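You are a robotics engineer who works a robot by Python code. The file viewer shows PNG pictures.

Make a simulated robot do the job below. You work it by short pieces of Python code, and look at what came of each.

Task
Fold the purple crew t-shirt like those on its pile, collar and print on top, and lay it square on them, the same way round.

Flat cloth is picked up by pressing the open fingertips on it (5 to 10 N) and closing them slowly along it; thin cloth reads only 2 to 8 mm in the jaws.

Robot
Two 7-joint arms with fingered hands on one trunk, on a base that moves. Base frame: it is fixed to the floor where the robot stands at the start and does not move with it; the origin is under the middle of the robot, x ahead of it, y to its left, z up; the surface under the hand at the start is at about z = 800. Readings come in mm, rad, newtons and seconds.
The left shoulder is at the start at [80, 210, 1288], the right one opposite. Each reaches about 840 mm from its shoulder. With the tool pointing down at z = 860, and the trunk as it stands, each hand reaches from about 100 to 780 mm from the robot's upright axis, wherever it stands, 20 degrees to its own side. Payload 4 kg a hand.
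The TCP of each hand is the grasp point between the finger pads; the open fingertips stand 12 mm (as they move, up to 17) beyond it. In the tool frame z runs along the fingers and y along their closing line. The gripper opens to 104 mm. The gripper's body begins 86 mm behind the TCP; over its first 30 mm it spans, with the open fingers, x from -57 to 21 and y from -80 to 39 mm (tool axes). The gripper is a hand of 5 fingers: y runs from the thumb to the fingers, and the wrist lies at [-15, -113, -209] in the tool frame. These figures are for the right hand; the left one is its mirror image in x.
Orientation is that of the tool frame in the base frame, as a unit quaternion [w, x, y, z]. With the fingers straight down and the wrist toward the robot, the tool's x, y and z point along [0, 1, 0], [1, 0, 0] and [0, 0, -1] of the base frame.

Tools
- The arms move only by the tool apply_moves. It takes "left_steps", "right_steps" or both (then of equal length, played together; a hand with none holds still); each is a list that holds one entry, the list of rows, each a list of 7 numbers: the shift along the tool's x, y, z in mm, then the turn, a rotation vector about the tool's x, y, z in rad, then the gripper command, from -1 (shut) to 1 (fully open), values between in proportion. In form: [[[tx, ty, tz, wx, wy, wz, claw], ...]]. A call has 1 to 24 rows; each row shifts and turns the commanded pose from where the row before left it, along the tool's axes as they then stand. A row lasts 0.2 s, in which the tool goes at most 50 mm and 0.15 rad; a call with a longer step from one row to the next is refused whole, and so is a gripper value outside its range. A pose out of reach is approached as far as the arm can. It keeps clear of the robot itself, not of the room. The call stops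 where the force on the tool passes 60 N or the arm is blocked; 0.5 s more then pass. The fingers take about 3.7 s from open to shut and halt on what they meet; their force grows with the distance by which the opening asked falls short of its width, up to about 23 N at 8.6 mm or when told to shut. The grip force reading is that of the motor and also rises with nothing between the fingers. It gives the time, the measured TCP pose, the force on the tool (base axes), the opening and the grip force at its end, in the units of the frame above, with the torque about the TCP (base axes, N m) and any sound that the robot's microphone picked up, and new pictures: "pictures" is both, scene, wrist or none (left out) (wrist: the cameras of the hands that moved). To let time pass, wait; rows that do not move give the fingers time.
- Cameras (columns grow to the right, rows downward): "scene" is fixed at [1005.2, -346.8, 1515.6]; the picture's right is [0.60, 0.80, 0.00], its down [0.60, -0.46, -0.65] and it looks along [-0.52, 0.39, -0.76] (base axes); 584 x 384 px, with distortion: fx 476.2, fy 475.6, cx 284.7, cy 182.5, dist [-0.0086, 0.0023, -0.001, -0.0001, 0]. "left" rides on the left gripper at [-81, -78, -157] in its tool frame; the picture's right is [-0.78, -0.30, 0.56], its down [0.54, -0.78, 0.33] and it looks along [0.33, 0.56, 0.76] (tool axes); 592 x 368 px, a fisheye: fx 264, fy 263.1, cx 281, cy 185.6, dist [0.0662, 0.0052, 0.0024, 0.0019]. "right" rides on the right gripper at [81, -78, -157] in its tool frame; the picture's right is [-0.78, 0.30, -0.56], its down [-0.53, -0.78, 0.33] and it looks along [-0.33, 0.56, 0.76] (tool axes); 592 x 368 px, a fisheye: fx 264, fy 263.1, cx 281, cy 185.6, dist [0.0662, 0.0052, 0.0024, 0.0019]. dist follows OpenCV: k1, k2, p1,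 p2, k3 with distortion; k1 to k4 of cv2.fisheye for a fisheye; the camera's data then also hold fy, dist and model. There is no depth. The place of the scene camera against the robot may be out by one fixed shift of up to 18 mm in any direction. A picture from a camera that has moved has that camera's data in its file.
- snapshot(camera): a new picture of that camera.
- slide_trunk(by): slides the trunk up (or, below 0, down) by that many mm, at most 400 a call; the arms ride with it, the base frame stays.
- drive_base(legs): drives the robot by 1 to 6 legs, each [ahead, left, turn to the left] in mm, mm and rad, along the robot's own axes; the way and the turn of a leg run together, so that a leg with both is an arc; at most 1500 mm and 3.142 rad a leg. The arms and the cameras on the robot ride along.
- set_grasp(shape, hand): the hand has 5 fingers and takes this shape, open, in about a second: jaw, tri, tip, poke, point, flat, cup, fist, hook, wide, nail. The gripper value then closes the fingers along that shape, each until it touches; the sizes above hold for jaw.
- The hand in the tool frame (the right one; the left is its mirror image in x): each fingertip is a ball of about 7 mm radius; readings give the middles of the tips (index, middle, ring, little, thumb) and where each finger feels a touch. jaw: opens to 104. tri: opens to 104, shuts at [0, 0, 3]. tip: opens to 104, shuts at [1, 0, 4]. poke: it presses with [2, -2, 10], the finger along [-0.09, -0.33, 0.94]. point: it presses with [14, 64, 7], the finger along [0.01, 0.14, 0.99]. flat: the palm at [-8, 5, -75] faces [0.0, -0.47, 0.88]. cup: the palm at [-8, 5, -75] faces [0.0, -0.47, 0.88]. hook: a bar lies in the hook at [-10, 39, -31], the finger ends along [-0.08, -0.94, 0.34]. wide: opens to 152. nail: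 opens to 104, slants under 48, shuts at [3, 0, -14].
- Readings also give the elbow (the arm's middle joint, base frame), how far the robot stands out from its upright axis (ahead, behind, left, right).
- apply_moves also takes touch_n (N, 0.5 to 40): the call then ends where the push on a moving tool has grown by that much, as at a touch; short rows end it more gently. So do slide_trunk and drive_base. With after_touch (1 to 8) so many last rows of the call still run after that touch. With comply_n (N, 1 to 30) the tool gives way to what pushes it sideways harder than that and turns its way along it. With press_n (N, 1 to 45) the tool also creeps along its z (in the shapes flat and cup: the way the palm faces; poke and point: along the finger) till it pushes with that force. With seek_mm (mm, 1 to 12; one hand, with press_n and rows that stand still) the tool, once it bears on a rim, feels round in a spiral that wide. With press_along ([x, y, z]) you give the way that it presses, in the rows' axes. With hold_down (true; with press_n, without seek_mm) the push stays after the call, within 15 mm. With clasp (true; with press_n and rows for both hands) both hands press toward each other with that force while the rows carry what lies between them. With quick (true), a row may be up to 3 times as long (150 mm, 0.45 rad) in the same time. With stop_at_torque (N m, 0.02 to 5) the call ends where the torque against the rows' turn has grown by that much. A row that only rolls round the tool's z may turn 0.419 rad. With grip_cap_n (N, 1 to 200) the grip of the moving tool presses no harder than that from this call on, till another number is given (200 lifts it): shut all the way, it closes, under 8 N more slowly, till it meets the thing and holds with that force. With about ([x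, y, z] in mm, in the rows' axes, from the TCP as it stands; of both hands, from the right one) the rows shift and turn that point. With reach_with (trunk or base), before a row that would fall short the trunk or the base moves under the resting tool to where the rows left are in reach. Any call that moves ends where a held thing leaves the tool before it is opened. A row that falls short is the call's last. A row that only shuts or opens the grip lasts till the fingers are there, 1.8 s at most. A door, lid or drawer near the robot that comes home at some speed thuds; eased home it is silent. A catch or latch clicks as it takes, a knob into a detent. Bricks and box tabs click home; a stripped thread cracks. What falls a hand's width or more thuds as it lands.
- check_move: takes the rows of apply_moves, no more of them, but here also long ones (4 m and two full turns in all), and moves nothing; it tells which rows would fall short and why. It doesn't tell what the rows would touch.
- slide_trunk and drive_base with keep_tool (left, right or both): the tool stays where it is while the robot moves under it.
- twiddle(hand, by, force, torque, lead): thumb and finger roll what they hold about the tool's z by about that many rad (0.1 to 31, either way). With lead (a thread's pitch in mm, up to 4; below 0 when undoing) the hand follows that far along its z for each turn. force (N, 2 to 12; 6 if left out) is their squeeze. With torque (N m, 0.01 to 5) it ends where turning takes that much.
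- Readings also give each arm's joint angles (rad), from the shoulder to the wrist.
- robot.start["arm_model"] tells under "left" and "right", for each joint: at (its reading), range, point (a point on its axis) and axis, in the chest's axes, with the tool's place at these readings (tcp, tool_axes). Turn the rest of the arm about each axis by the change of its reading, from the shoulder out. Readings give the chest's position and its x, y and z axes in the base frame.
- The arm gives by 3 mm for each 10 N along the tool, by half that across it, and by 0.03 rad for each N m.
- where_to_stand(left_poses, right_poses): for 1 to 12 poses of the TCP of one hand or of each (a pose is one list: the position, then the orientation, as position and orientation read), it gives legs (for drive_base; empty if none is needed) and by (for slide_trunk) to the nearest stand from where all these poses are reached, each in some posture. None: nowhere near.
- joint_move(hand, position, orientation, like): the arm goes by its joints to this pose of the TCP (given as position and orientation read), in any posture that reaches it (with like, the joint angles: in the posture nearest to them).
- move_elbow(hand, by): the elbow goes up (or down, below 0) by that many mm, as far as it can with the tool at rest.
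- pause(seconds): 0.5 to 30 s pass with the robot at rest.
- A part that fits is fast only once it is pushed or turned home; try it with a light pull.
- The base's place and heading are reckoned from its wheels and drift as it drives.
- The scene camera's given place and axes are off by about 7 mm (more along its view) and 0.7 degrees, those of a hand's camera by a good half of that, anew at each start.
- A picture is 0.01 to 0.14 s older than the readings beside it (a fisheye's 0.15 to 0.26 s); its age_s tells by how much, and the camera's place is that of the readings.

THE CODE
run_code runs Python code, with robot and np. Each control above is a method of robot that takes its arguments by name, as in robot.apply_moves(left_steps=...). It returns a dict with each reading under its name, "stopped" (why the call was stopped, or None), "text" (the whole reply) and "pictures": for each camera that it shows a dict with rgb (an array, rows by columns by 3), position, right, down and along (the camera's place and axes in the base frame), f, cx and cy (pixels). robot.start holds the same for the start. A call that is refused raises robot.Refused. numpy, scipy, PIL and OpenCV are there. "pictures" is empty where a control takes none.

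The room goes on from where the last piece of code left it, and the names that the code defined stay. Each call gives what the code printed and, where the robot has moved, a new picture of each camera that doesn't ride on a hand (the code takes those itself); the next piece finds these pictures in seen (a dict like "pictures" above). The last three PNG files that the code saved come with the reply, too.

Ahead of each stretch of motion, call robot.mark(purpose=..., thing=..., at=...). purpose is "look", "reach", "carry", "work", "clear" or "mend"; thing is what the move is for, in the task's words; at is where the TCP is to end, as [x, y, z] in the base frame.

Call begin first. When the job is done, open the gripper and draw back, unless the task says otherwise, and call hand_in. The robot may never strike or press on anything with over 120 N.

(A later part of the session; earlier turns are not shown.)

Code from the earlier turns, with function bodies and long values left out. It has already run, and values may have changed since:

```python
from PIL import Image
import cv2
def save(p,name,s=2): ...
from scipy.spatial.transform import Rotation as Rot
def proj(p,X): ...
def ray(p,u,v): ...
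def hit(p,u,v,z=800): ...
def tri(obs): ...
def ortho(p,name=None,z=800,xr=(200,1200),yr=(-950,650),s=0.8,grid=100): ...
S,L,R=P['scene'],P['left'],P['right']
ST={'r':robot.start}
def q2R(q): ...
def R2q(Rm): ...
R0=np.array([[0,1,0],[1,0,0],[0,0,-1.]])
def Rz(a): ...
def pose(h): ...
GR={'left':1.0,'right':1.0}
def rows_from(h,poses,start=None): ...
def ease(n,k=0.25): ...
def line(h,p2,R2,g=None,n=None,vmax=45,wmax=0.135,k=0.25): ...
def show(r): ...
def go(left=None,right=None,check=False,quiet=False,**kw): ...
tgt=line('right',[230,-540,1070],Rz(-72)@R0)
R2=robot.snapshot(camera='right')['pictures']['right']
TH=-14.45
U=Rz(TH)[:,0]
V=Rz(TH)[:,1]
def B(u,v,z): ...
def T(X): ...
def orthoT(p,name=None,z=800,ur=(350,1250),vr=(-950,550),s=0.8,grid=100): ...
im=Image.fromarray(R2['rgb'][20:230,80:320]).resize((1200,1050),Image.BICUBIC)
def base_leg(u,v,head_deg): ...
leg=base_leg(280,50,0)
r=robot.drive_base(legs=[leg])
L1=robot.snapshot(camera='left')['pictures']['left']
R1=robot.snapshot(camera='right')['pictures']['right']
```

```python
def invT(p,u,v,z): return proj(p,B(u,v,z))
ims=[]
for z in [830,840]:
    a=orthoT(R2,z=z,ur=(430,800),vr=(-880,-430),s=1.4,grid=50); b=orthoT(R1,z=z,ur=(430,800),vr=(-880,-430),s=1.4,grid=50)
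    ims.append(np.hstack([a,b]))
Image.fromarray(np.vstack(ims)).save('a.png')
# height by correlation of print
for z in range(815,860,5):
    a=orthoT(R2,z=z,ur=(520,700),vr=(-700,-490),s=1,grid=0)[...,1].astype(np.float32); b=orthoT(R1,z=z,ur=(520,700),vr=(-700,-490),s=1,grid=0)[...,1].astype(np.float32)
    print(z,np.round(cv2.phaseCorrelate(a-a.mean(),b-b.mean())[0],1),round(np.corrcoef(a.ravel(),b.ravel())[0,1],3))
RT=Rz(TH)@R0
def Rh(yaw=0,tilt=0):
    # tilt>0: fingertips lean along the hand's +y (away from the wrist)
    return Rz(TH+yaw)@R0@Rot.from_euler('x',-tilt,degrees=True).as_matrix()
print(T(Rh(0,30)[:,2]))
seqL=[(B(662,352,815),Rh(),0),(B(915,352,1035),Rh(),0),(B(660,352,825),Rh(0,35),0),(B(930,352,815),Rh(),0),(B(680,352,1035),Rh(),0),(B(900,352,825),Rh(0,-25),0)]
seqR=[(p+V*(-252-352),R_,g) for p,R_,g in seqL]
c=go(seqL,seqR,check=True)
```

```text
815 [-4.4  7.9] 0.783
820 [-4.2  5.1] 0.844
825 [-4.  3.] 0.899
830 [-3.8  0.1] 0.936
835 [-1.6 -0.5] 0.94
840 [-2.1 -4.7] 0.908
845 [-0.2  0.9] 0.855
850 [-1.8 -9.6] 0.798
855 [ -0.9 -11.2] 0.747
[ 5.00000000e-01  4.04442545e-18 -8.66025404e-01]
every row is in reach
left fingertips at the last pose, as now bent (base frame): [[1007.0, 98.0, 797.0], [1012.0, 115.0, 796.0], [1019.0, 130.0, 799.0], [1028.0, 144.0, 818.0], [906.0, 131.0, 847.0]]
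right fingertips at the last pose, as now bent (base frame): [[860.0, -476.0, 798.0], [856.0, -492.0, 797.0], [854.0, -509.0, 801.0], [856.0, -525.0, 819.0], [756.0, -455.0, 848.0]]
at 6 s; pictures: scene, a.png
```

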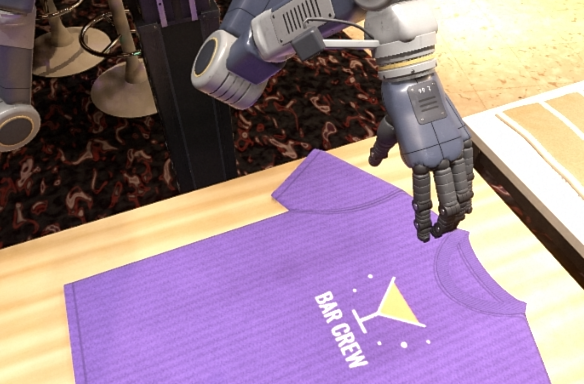

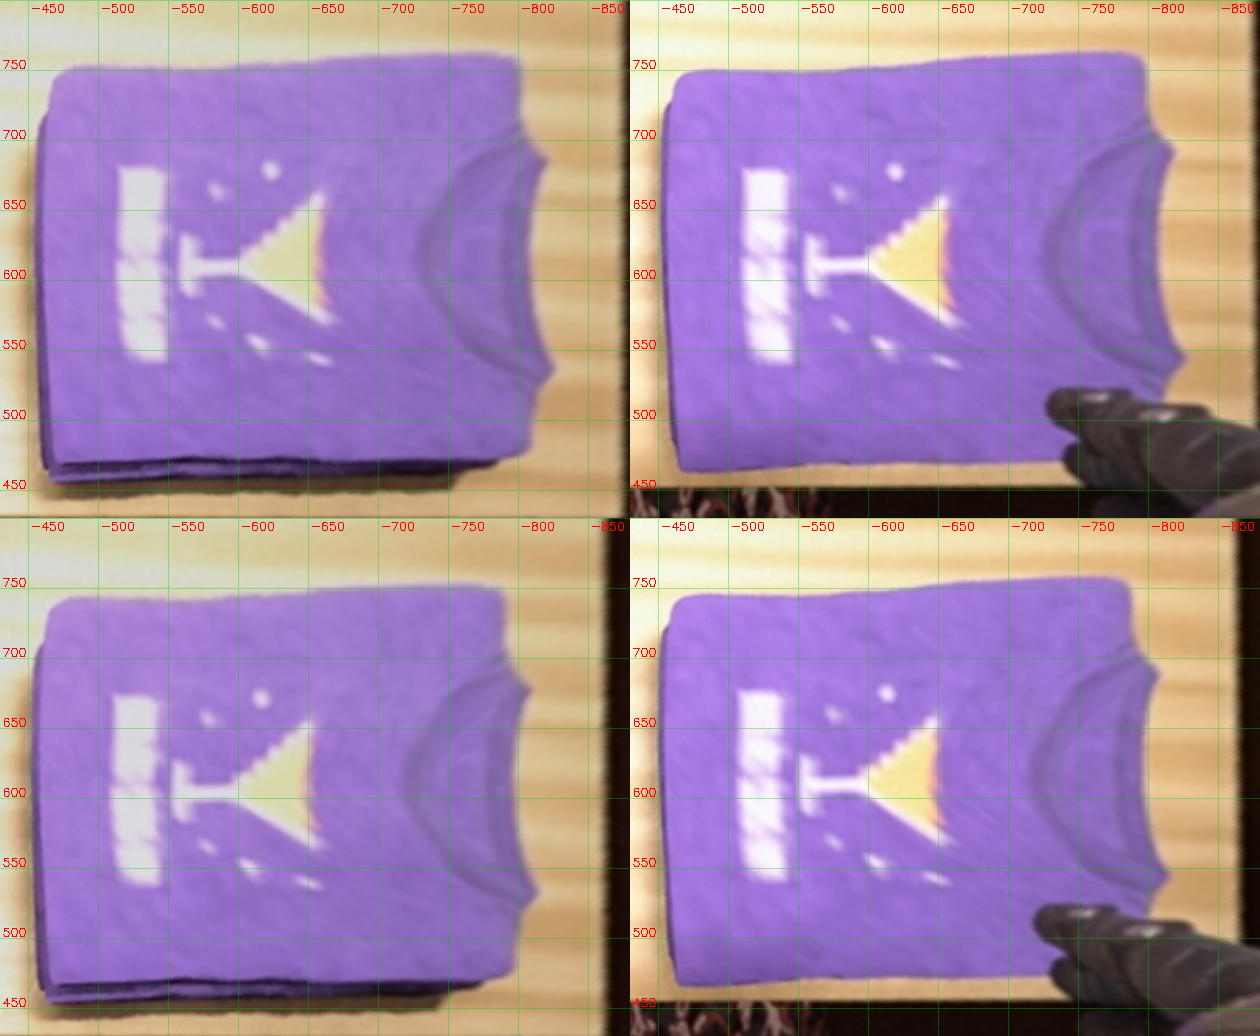

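```python
def gv(op): return op/52-1
def both(pl,Rl,pr,Rr,g=None,**kw):
    n=kw.pop('n',None) or max(len(line('left',pl,Rl,g,**kw)),len(line('right',pr,Rr,g,**kw)))
    return line('left',pl,Rl,g,n=n,**kw),line('right',pr,Rr,g,n=n,**kw)
def snaps():
    return [robot.snapshot(camera=c)['pictures'][c] for c in ['scene','left','right']]
robot.mark(purpose='reach',thing='purple crew t-shirt',at=B(662,-250,815).tolist())
a,b=both(B(662,350,865),Rh(),B(662,-250,865),Rh(),gv(54))
r=go(a,b); print(r['left_fingertips'],r['right_fingertips'])
S3,L3,R3=snaps()
Image.fromarray(np.vstack([L3['rgb'],R3['rgb']])).resize((1036,1288),Image.LANCZOS).save('b.png')
a=orthoT(L3,z=802,ur=(480,950),vr=(100,450),s=1.8,grid=50); b=orthoT(R3,z=802,ur=(480,950),vr=(-350,0),s=1.8,grid=50)
Image.fromarray(np.hstack([a,b])).save('a.png')
```

```text
t 10.3 stopped None
  left [728.5, 174.3, 864.3] F [0.9, -0.4, -0.3] open 53.5 grip 0.0 elbow [385.0, 38.0, 1018.0]
  right [579.1, -408.0, 865.3] F [-1.5, 3.3, 0.5] open 53.9 grip 0.1 elbow [307.0, -144.0, 1005.0]
[[-6.1, 33.9, 4.4], [11.1, 33.9, 3.4], [26.5, 35.2, 0.1], [43.4, 36.0, -11.9], [-0.3, -35.1, 2.4]] [[6.4, 34.4, 4.4], [-10.8, 33.5, 3.8], [-26.9, 35.3, -0.1], [-43.2, 36.4, -12.2], [0.2, -35.4, 2.8]]
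at 10 s; pictures: scene, b.png, a.png
```

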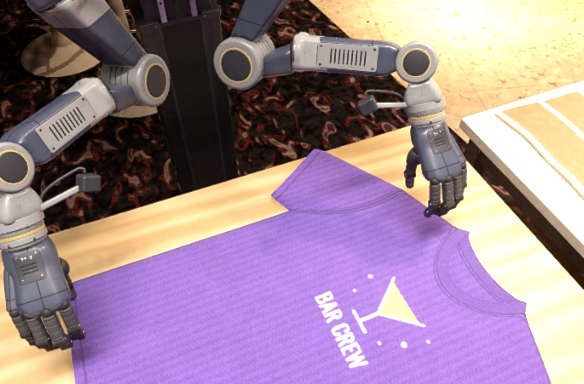

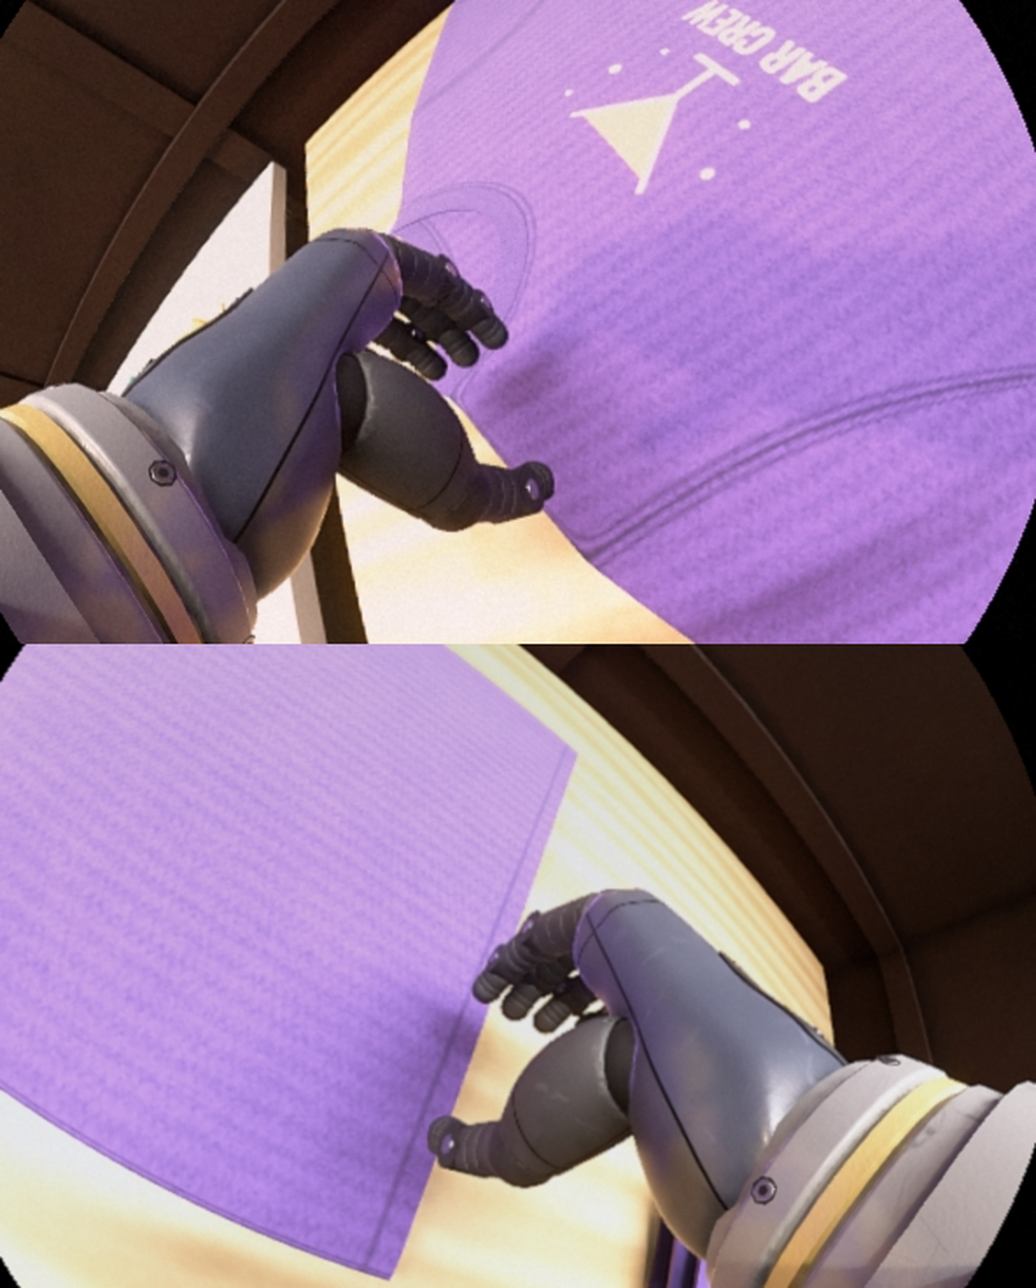

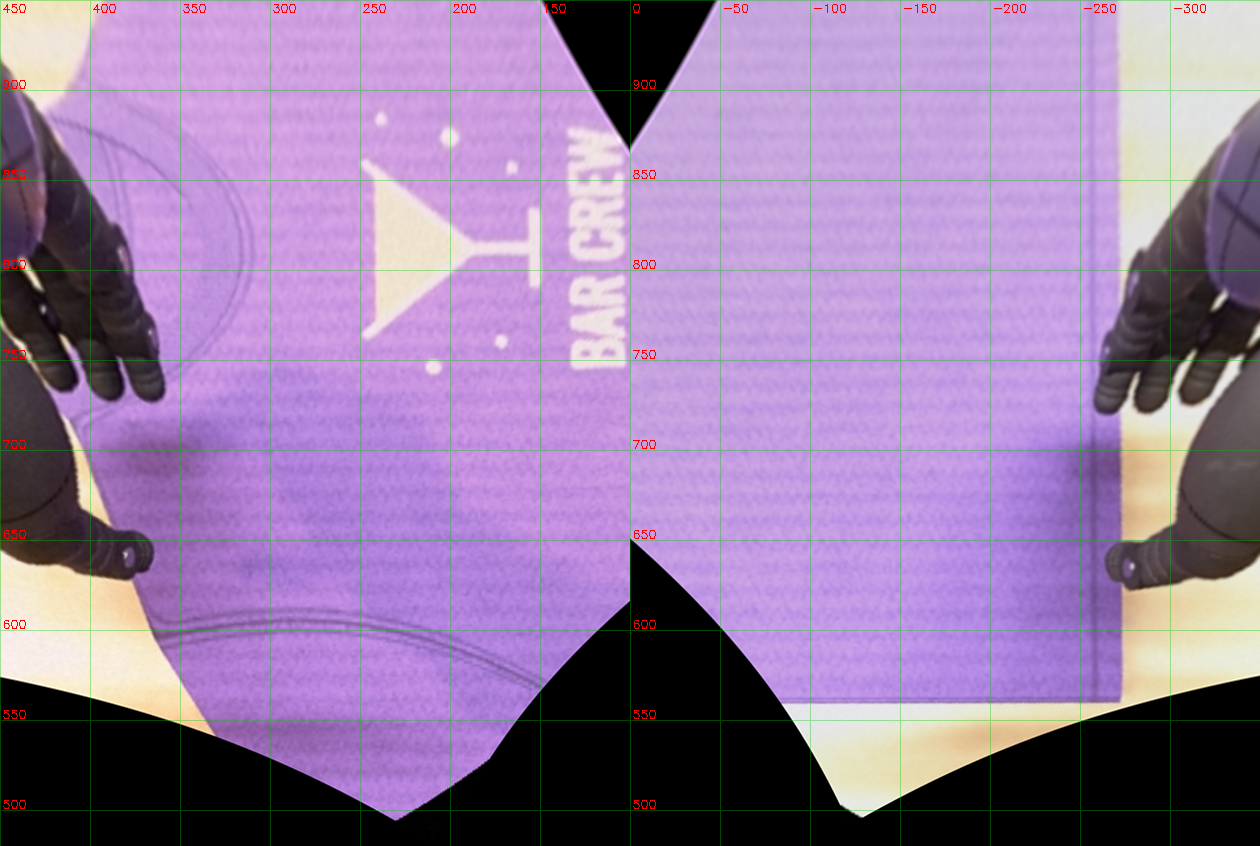

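```python
a,b=both(B(664,355,820),Rh(),B(663,-247,820),Rh(),n=4)
r=go(a,b)
def hold(h,gs):
    p,Rm=pose(h); return [(p,Rm,g) for g in gs]
r=go(hold('left',[GR['left']]*5),hold('right',[GR['right']]*5),press_n=7)
print(r['text'])
```

```text
t 11.5 stopped None
  left [731.0, 178.3, 819.6] F [1.2, -0.1, -0.2] open 53.5 grip 0.1 elbow [387.0, 35.0, 1018.0]
  right [579.8, -404.5, 819.6] F [-0.6, 2.9, 0.5] open 53.9 grip 0.1 elbow [306.0, -137.0, 1008.0]
t 12.7 stopped None
  left [731.5, 178.1, 813.3] F [0.6, -1.6, 9.7] open 53.5 grip 0.1 elbow [387.0, 35.0, 1019.0]
  right [579.5, -404.5, 813.3] F [-0.4, 3.4, 7.8] open 53.9 grip 0.0 elbow [306.1, -136.0, 1008.0]
t: 12.7
left_position: [731.5, 178.1, 813.3]
left_orientation: [0.003, 0.79, 0.613, 0.003]
left_wrist_force: [0.6, -1.6, 9.7]
left_mean force: [0.72, -0.58, 3.85]
left_torque: [0.16, 0.21, 0.12]
left_opening: 53.5
left_grasp_force: 0.1
left_shape: jaw
left_fingertips: [[-6.5, 33.2, 3.6], [11.1, 33.9, 3.4], [26.5, 35.2, 0.1], [43.4, 36.0, -11.9], [-0.3, -35.1, 2.4]]
left_joint angles: [-1.435, 0.408, 2.3, 1.78, 0.255, -1.124, -1.047]
left_elbow: [387.0, 35.0, 1019.0]
right_position: [579.5, -404.5, 813.3]
right_orientation: [0.001, 0.789, 0.615, 0.0]
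right_wrist_force: [-0.4, 3.4, 7.8]
right_mean force: [-0.44, 2.99, 3.33]
right_torque: [-0.38, 0.04, -0.05]
right_opening: 53.9
right_grasp_force: 0.0
right_shape: jaw
right_fingertips: [[6.4, 34.4, 4.4], [-10.8, 33.5, 3.8], [-26.9, 35.3, -0.1], [-43.2, 36.4, -12.2], [0.2, -35.4, 2.8]]
right_joint angles: [1.342, -0.311, -0.599, 1.798, 0.311, -1.086, -0.883]
right_elbow: [306.1, -136.0, 1008.0]
left joints allow a turn about the tool's z of: [1.571, -1.222]
right joints allow a turn about the tool's z of: [0.524, -3.491]
trunk travel left (down, up): [-664.0, 176.0]
robot x, y, heading: [287.3, -23.1, -0.235]
stands out: [450.0, 270.0, 360.0, 370.0]
chest position: [288.2, -21.0, 1292.8]
chest axes: [[0.9714, -0.2374, 0.0], [0.2374, 0.9714, 0.0001], [-0.0001, -0.0001, 1.0]]
at 13 s; pictures: scene
```

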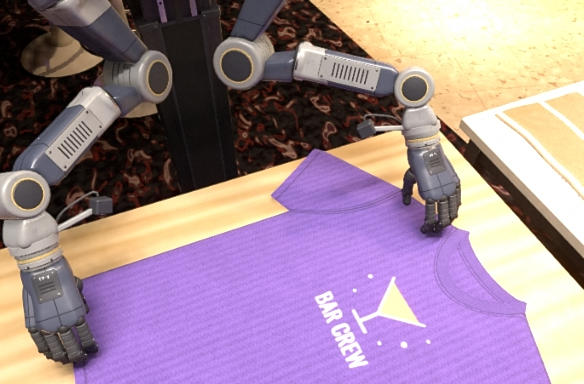

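```python
robot.mark(purpose='work',thing='purple crew t-shirt',at=B(663,-247,813).tolist())
def pinch(h,Rm,n=12):
    p,_=pose(h); g0=GR[h]
    return [(p,Rm,g0)]+[(p,Rm,g) for g in np.linspace(g0,-1,n+1)[1:]]+[(p,Rm,-1)]*2
r=go(pinch('left',Rh(0,1.0)),pinch('right',Rh(0,1.0)),press_n=7)
print(r['text'])
S3,L3,R3=snaps()
def wr(L,R,name='b.png'): Image.fromarray(np.vstack([L['rgb'],R['rgb']])).resize((1036,1288),Image.LANCZOS).save(name)
wr(L3,R3); save(S3,'s.png')
```

```text
t 18.2 stopped None
  left [731.8, 178.2, 812.7] F [1.5, 0.3, 7.4] open 11.2 grip 22.9 elbow [387.0, 33.0, 1019.0]
  right [580.1, -404.2, 812.2] F [-0.1, 3.9, 8.4] open 9.8 grip 22.7 elbow [306.0, -133.0, 1009.0]
t: 18.2
left_position: [731.8, 178.2, 812.7]
left_orientation: [0.005, 0.79, 0.613, 0.005]
left_wrist_force: [1.5, 0.3, 7.4]
left_mean force: [1.66, -0.72, 6.81]
left_torque: [-0.17, 0.08, -0.07]
left_opening: 11.2
left_grasp_force: 22.9
left_shape: jaw
left_fingertips: [[-5.4, 11.3, 3.4], [10.7, 12.8, 3.5], [27.4, 10.0, -0.1], [42.2, 10.9, -12.0], [-2.3, -3.8, 0.4]]
left_joint angles: [-1.435, 0.414, 2.307, 1.782, 0.262, -1.119, -1.059]
left_elbow: [387.0, 33.0, 1019.0]
right_position: [580.1, -404.2, 812.2]
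right_orientation: [0.007, 0.791, 0.612, 0.007]
right_wrist_force: [-0.1, 3.9, 8.4]
right_mean force: [0.88, 2.5, 6.85]
right_torque: [-0.29, 0.02, -0.09]
right_opening: 9.8
right_grasp_force: 22.7
right_shape: jaw
right_fingertips: [[6.0, 12.6, 3.2], [-10.8, 12.1, 2.9], [-26.9, 9.1, 0.3], [-43.2, 11.4, -11.8], [1.1, -2.1, 0.1]]
right_joint angles: [1.339, -0.321, -0.581, 1.796, 0.333, -1.07, -0.902]
right_elbow: [306.0, -133.0, 1009.0]
left joints allow a turn about the tool's z of: [1.571, -1.222]
right joints allow a turn about the tool's z of: [0.524, -3.665]
trunk travel left (down, up): [-664.0, 176.0]
robot x, y, heading: [287.3, -23.1, -0.235]
stands out: [440.0, 270.0, 360.0, 370.0]
chest position: [288.8, -20.8, 1292.6]
chest axes: [[0.9714, -0.2373, -0.0004], [0.2373, 0.9714, -0.0001], [0.0004, 0.0001, 1.0]]
at 18 s; pictures: scene, b.png, s.png
```

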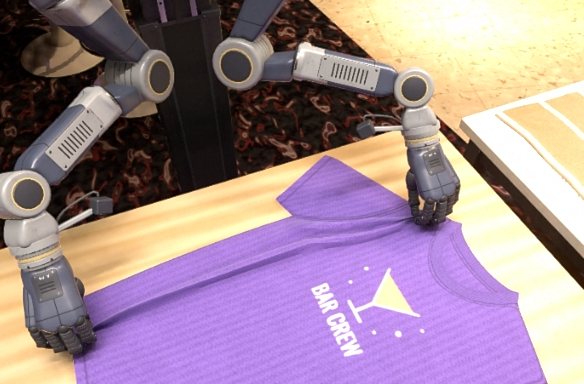

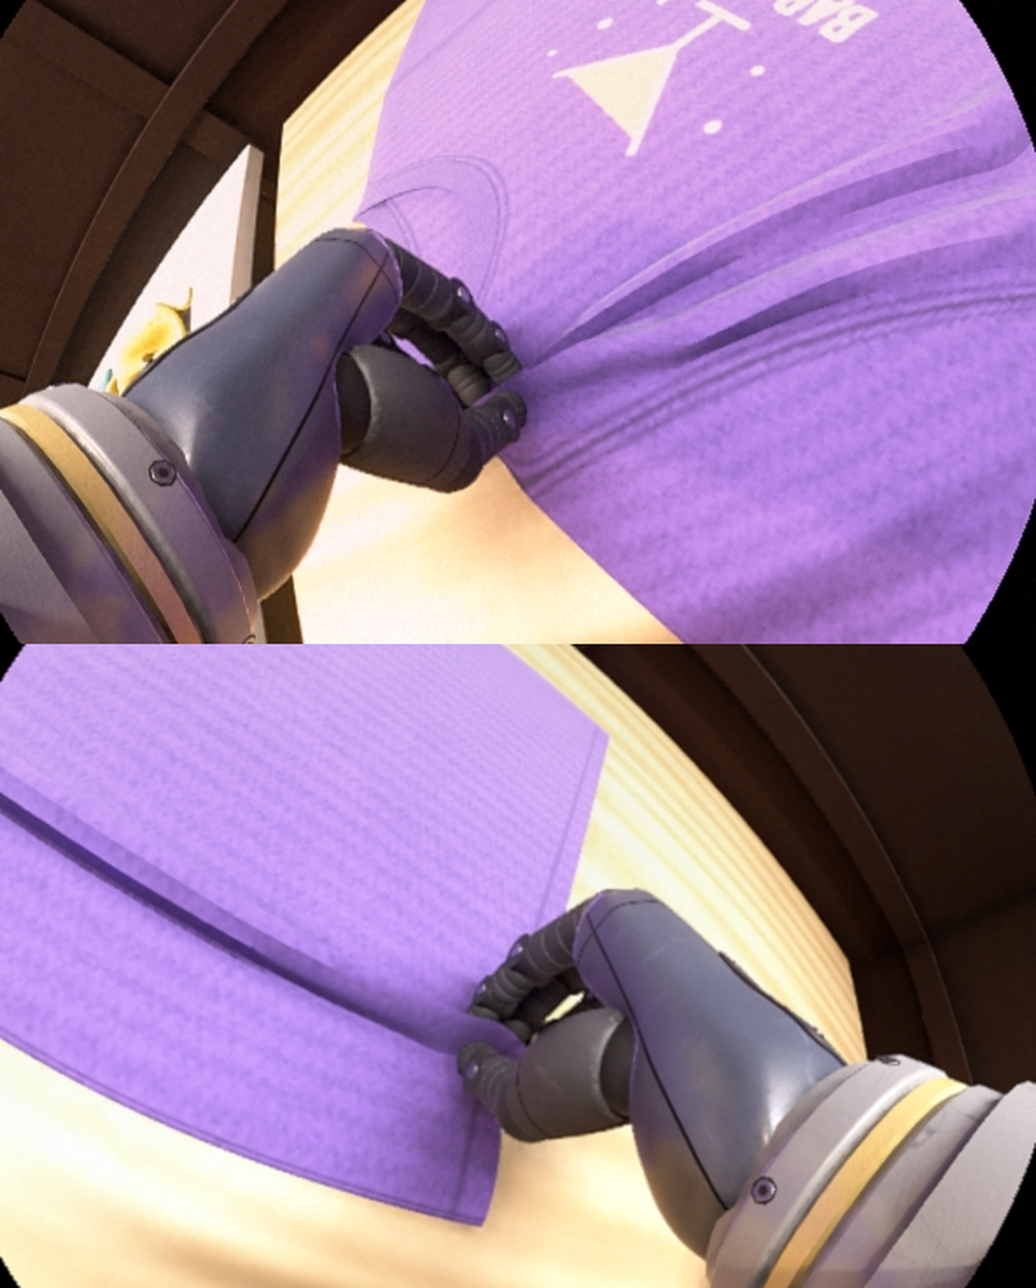

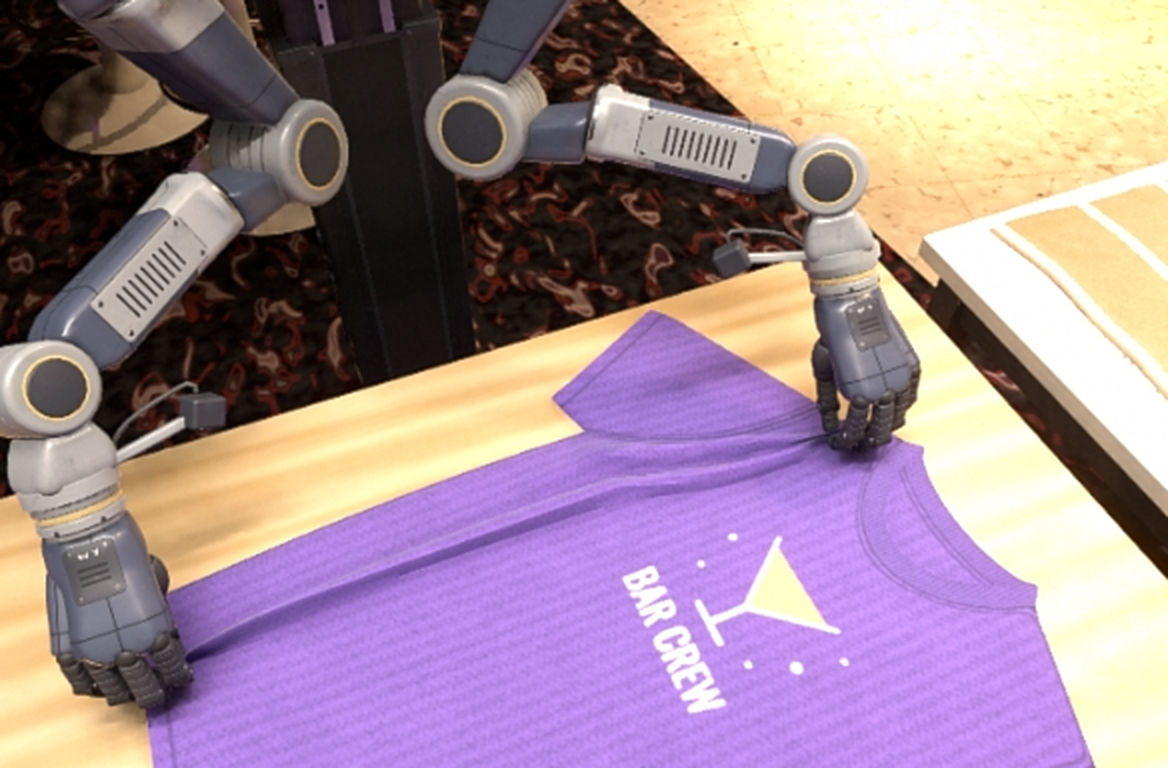

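```python
def cat(h,a):
    h=np.maximum(h,0); s=np.sqrt(h*h+2*a*h); return s-a*np.arcsinh(s/a)
def resample(pts,n,k=0.2):
    pts=np.asarray(pts,float); d=np.r_[0,np.cumsum(np.linalg.norm(np.diff(pts[:,:3],axis=0),axis=1)+1e-6)]
    s=ease(n,k)*d[-1]
    return np.stack([np.interp(s,d,pts[:,i]) for i in range(pts.shape[1])],1)
hs=np.linspace(0,220,45)
du=cat(hs,14)+22*np.clip((hs-150)/70,0,1)**2
pts=resample(np.c_[du,np.minimum(hs/20,3),hs],16)
print(pts[-1])
a=[(B(664+d,355+w,813+h),Rh(0,1),-1) for d,w,h in pts]
b=[(B(663+d,-247-w,813+h),Rh(0,1),-1) for d,w,h in pts]
robot.mark(purpose='work',thing='purple crew t-shirt',at=b[-1][0].tolist())
r=go(a,b)
S3,L3,R3=snaps(); wr(L3,R3); save(S3,'s.png')
```

```text
[206.46161276   3.         220.        ]
t 22.8 stopped None
  left [933.0, 128.9, 1028.3] F [-1.0, -2.2, -0.7] open 4.5 grip 23.0 elbow [601.0, 18.0, 1103.0]
  right [781.2, -460.3, 1028.1] F [-1.4, 3.4, 1.2] open 8.0 grip 22.8 elbow [411.0, -426.0, 1069.0]
at 23 s; pictures: scene, b.png, s.png
```

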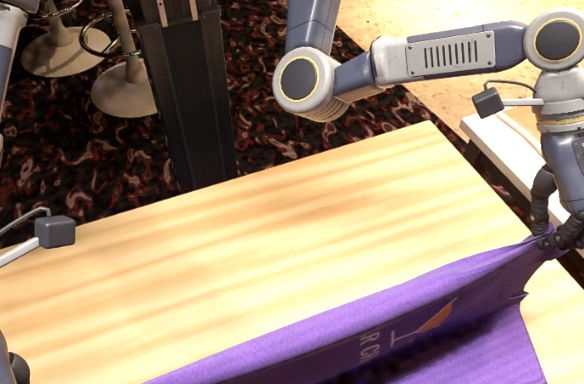

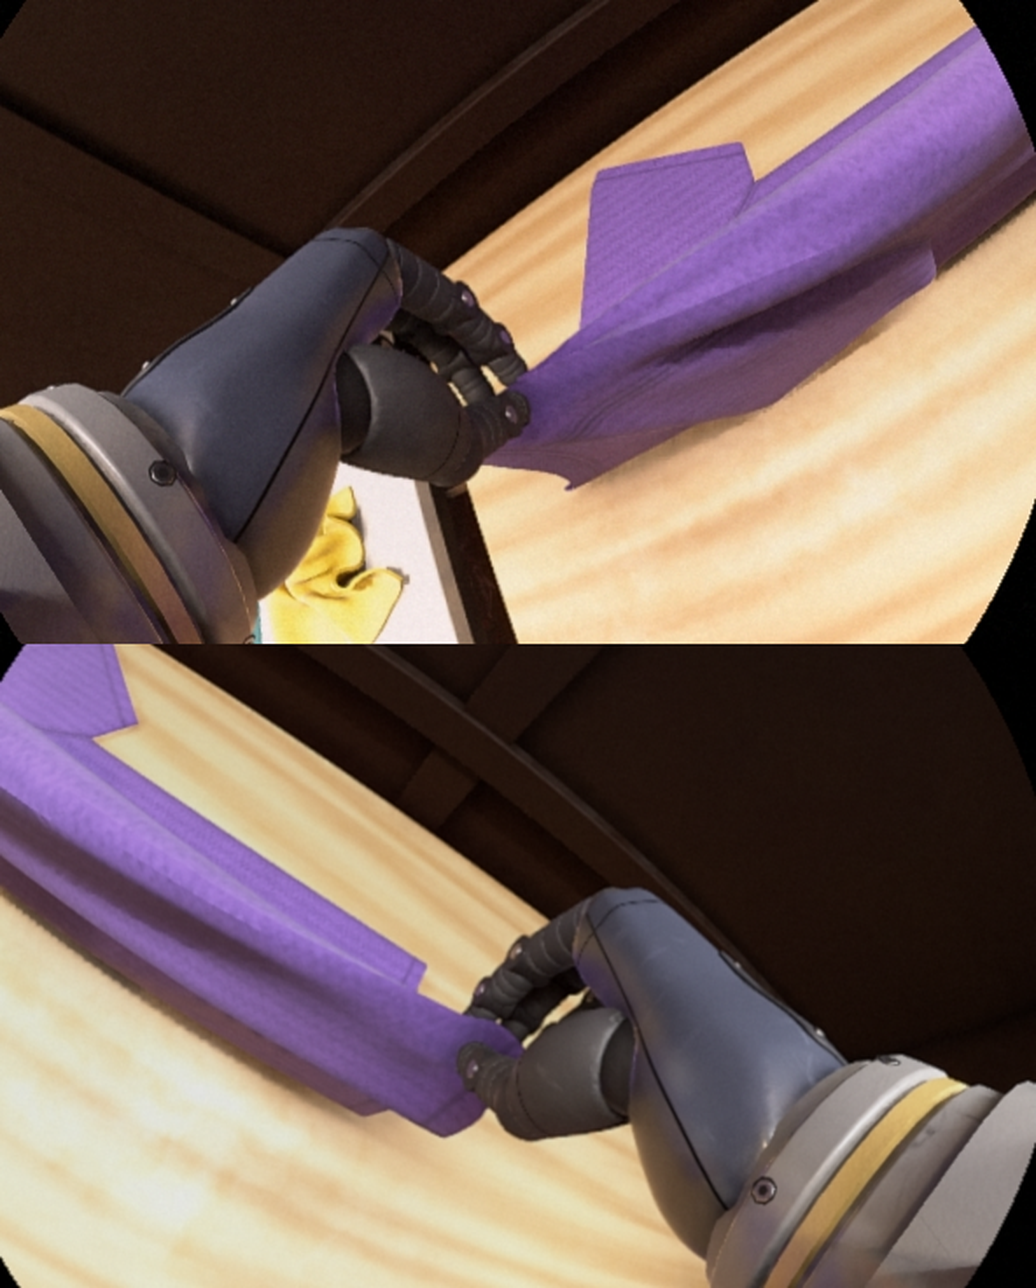

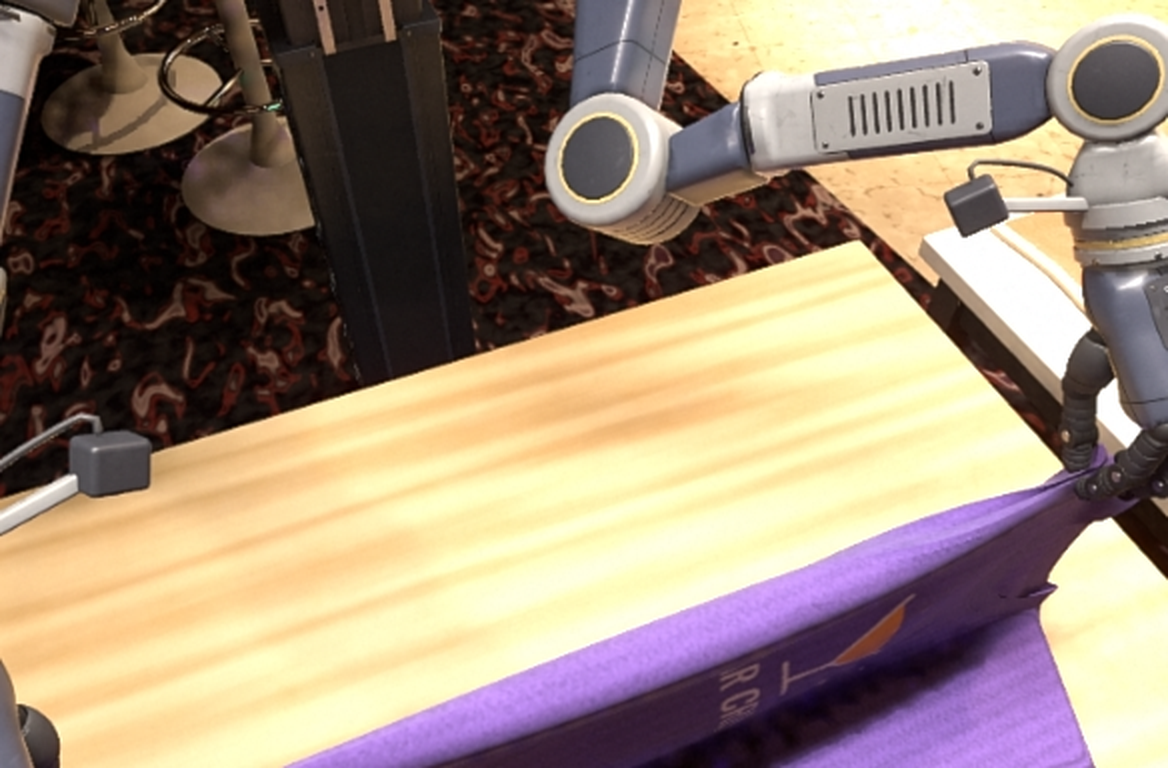

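```python
for nm,(x,y) in {'tip':(775,403),'under':(936,272),'sh':(570,488)}.items():
    print(nm,[np.round(T(hit(L3,x/1.75,y/1.75,z))) for z in (802,820,850,900)])
print(T(L3['position']),T(pose('left')[0]),T(pose('right')[0]),ST['r']['left_fingertips'])
Image.fromarray(L3['rgb'][60:320,240:592]).resize((1408,1040),Image.BICUBIC).save('a.png')
Image.fromarray(R3['rgb'][0:300,0:330]).resize((1155,1050),Image.BICUBIC).save('b.png')
```

```text
tip [array([859., 245., 802.]), array([856., 247., 820.]), array([851., 249., 850.]), array([842., 254., 900.])]
under [array([873.,  75., 802.]), array([869.,  85., 820.]), array([863., 101., 850.]), array([852., 127., 900.])]
sh [array([880., 430., 802.]), array([876., 423., 820.]), array([869., 411., 850.]), array([857., 391., 900.])]
[ 790.74366211  277.59991144 1185.3       ] [ 871.32019619  357.63854059 1028.3       ] [ 871.34831832 -250.80198995 1028.1       ] [[-8.0, 11.8, 4.5], [10.6, 10.8, 3.6], [27.9, 5.0, 0.7], [42.5, 7.2, -12.3], [-2.9, -3.6, 1.2]]
at 23 s; pictures: a.png, b.png
```

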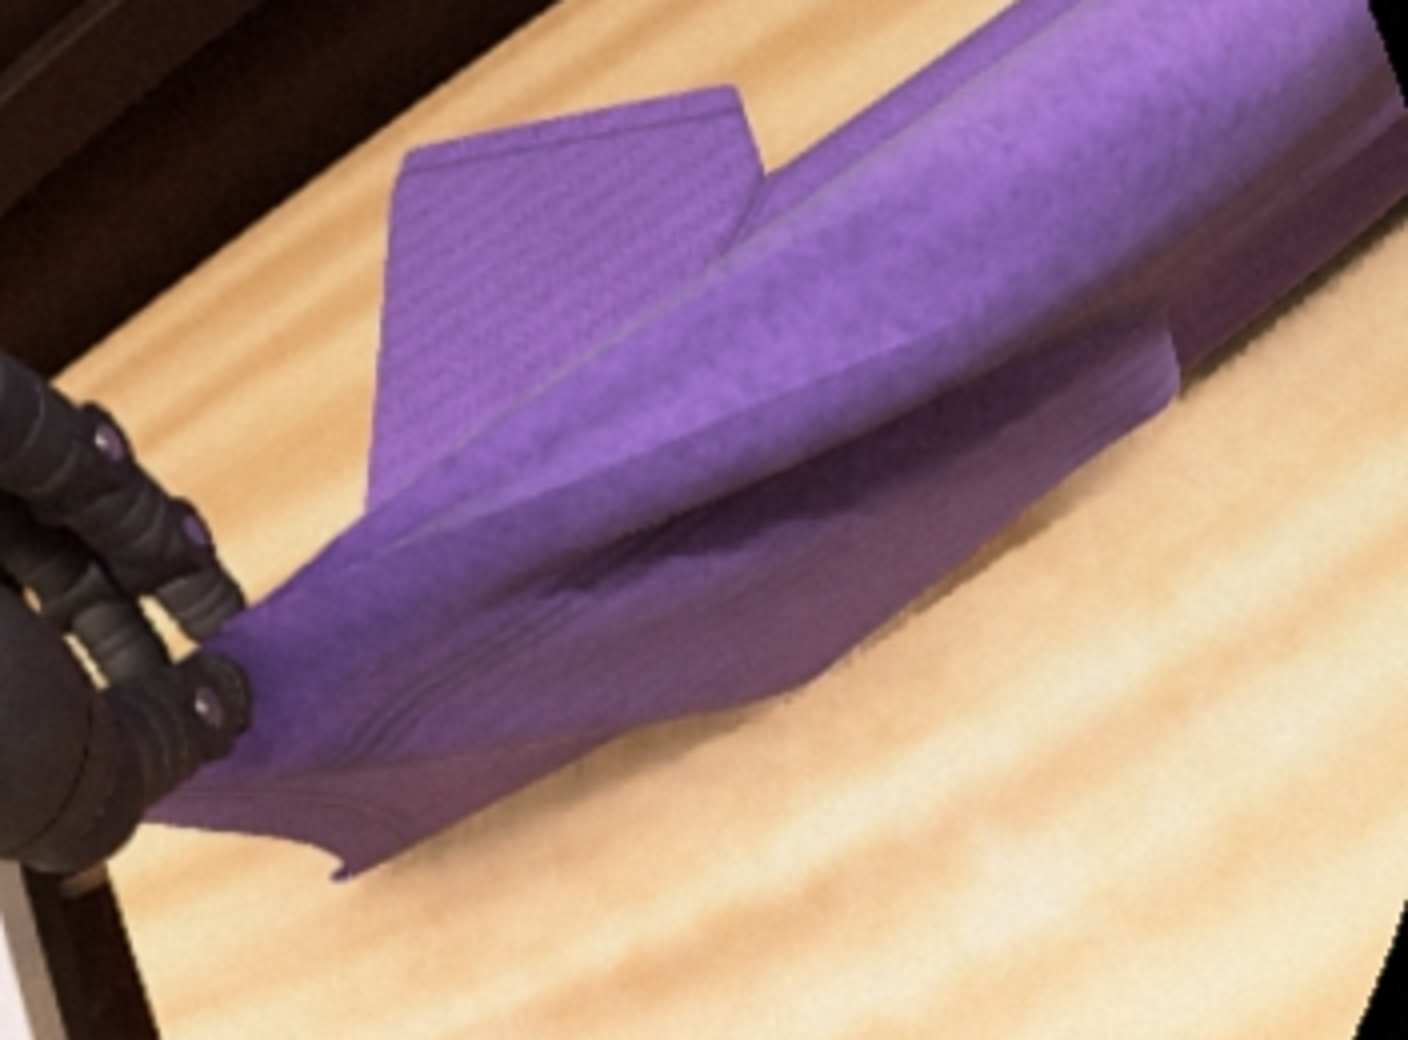

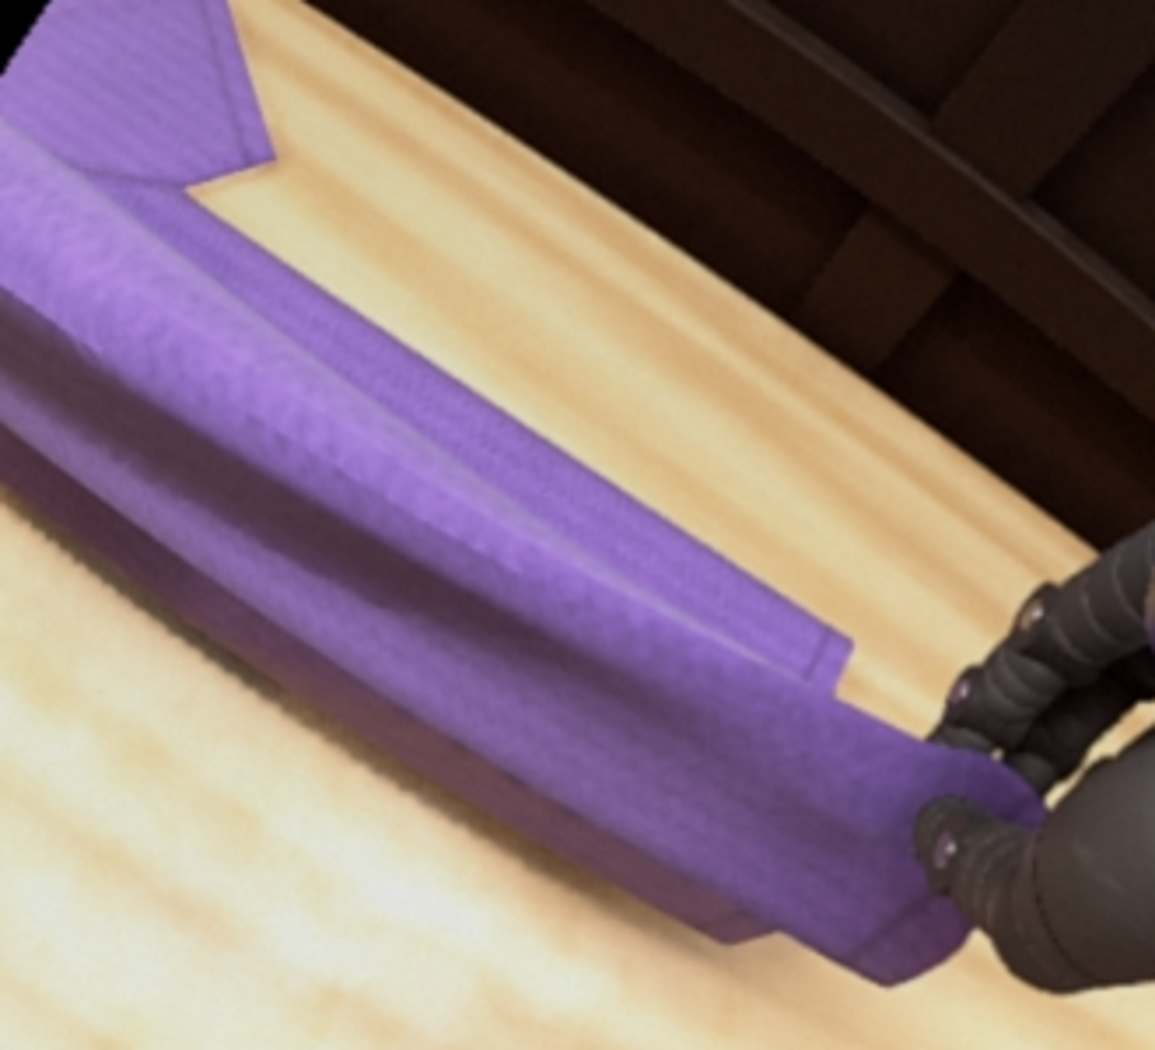

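```python
# (u, z, tilt)
way=[(871,1031,1),(884,1050,1),(893,1060,1),(886,1054,1)]
for h in np.linspace(235,20,30):
    way.append((668+cat(h,9)+6*h/235,805+h,1+21*np.clip((150-h)/130,0,1)))
way+=[(662,823,22),(645,822,22)]
w=np.array(way); w=np.c_[w[:,0],np.zeros(len(w)),w[:,1],w[:,2]]
up=resample(w[:3],3,0.4); dn=resample(w[2:],21,0.12)
pts=np.vstack([up,dn]); print(np.round(pts))
a=[(B(u+1,358,z),Rh(0,t),-1) for u,_,z,t in pts]
b=[(B(u,-250,z),Rh(0,t),-1) for u,_,z,t in pts]
c=go(a,b,check=True)
```

```text
[[8.760e+02 0.000e+00 1.038e+03 1.000e+00]
 [8.870e+02 0.000e+00 1.054e+03 1.000e+00]
 [8.930e+02 0.000e+00 1.060e+03 1.000e+00]
 [8.900e+02 0.000e+00 1.058e+03 1.000e+00]
 [8.840e+02 0.000e+00 1.048e+03 1.000e+00]
 [8.750e+02 0.000e+00 1.033e+03 1.000e+00]
 [8.610e+02 0.000e+00 1.019e+03 1.000e+00]
 [8.480e+02 0.000e+00 1.006e+03 1.000e+00]
 [8.350e+02 0.000e+00 9.920e+02 1.000e+00]
 [8.210e+02 0.000e+00 9.780e+02 1.000e+00]
 [8.080e+02 0.000e+00 9.650e+02 1.000e+00]
 [7.950e+02 0.000e+00 9.510e+02 2.000e+00]
 [7.810e+02 0.000e+00 9.370e+02 4.000e+00]
 [7.680e+02 0.000e+00 9.240e+02 6.000e+00]
 [7.550e+02 0.000e+00 9.100e+02 8.000e+00]
 [7.420e+02 0.000e+00 8.960e+02 1.100e+01]
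 [7.290e+02 0.000e+00 8.820e+02 1.300e+01]
 [7.160e+02 0.000e+00 8.680e+02 1.500e+01]
 [7.030e+02 0.000e+00 8.540e+02 1.700e+01]
 [6.910e+02 0.000e+00 8.390e+02 2.000e+01]
 [6.790e+02 0.000e+00 8.250e+02 2.200e+01]
 [6.600e+02 0.000e+00 8.230e+02 2.200e+01]
 [6.490e+02 0.000e+00 8.220e+02 2.200e+01]
 [6.450e+02 0.000e+00 8.220e+02 2.200e+01]]
every row is in reach
left fingertips at the last pose, as now bent (base frame): [[725.0, 174.0, 824.0], [728.0, 192.0, 824.0], [727.0, 211.0, 824.0], [727.0, 225.0, 836.0], [711.0, 183.0, 820.0]]
right fingertips at the last pose, as now bent (base frame): [[577.0, -401.0, 823.0], [571.0, -417.0, 824.0], [563.0, -431.0, 825.0], [556.0, -446.0, 837.0], [561.0, -402.0, 821.0]]
at 23 s; pictures: scene
```

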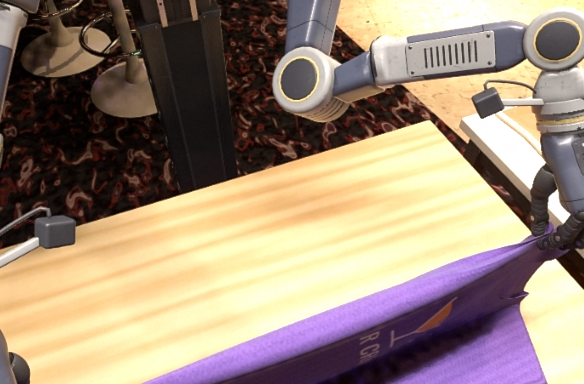

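```python
robot.mark(purpose='work',thing='purple crew t-shirt',at=b[-1][0].tolist())
r=go(a,b)
S3,L3,R3=snaps(); wr(L3,R3); save(S3,'s.png')
orthoT(S3,'a.png',z=804,ur=(400,1100),vr=(-350,500),s=1.4,grid=50)
```

```text
t 28.7 stopped None
  left [715.0, 185.8, 822.7] F [1.6, -1.7, 2.7] open 4.9 grip 23.2 elbow [505.0, -31.0, 1078.0]
  right [562.3, -403.7, 822.4] F [0.9, 3.2, 1.0] open 8.0 grip 23.1 elbow [315.0, -85.0, 1033.0]
at 29 s; pictures: scene, b.png, s.png, a.png
```

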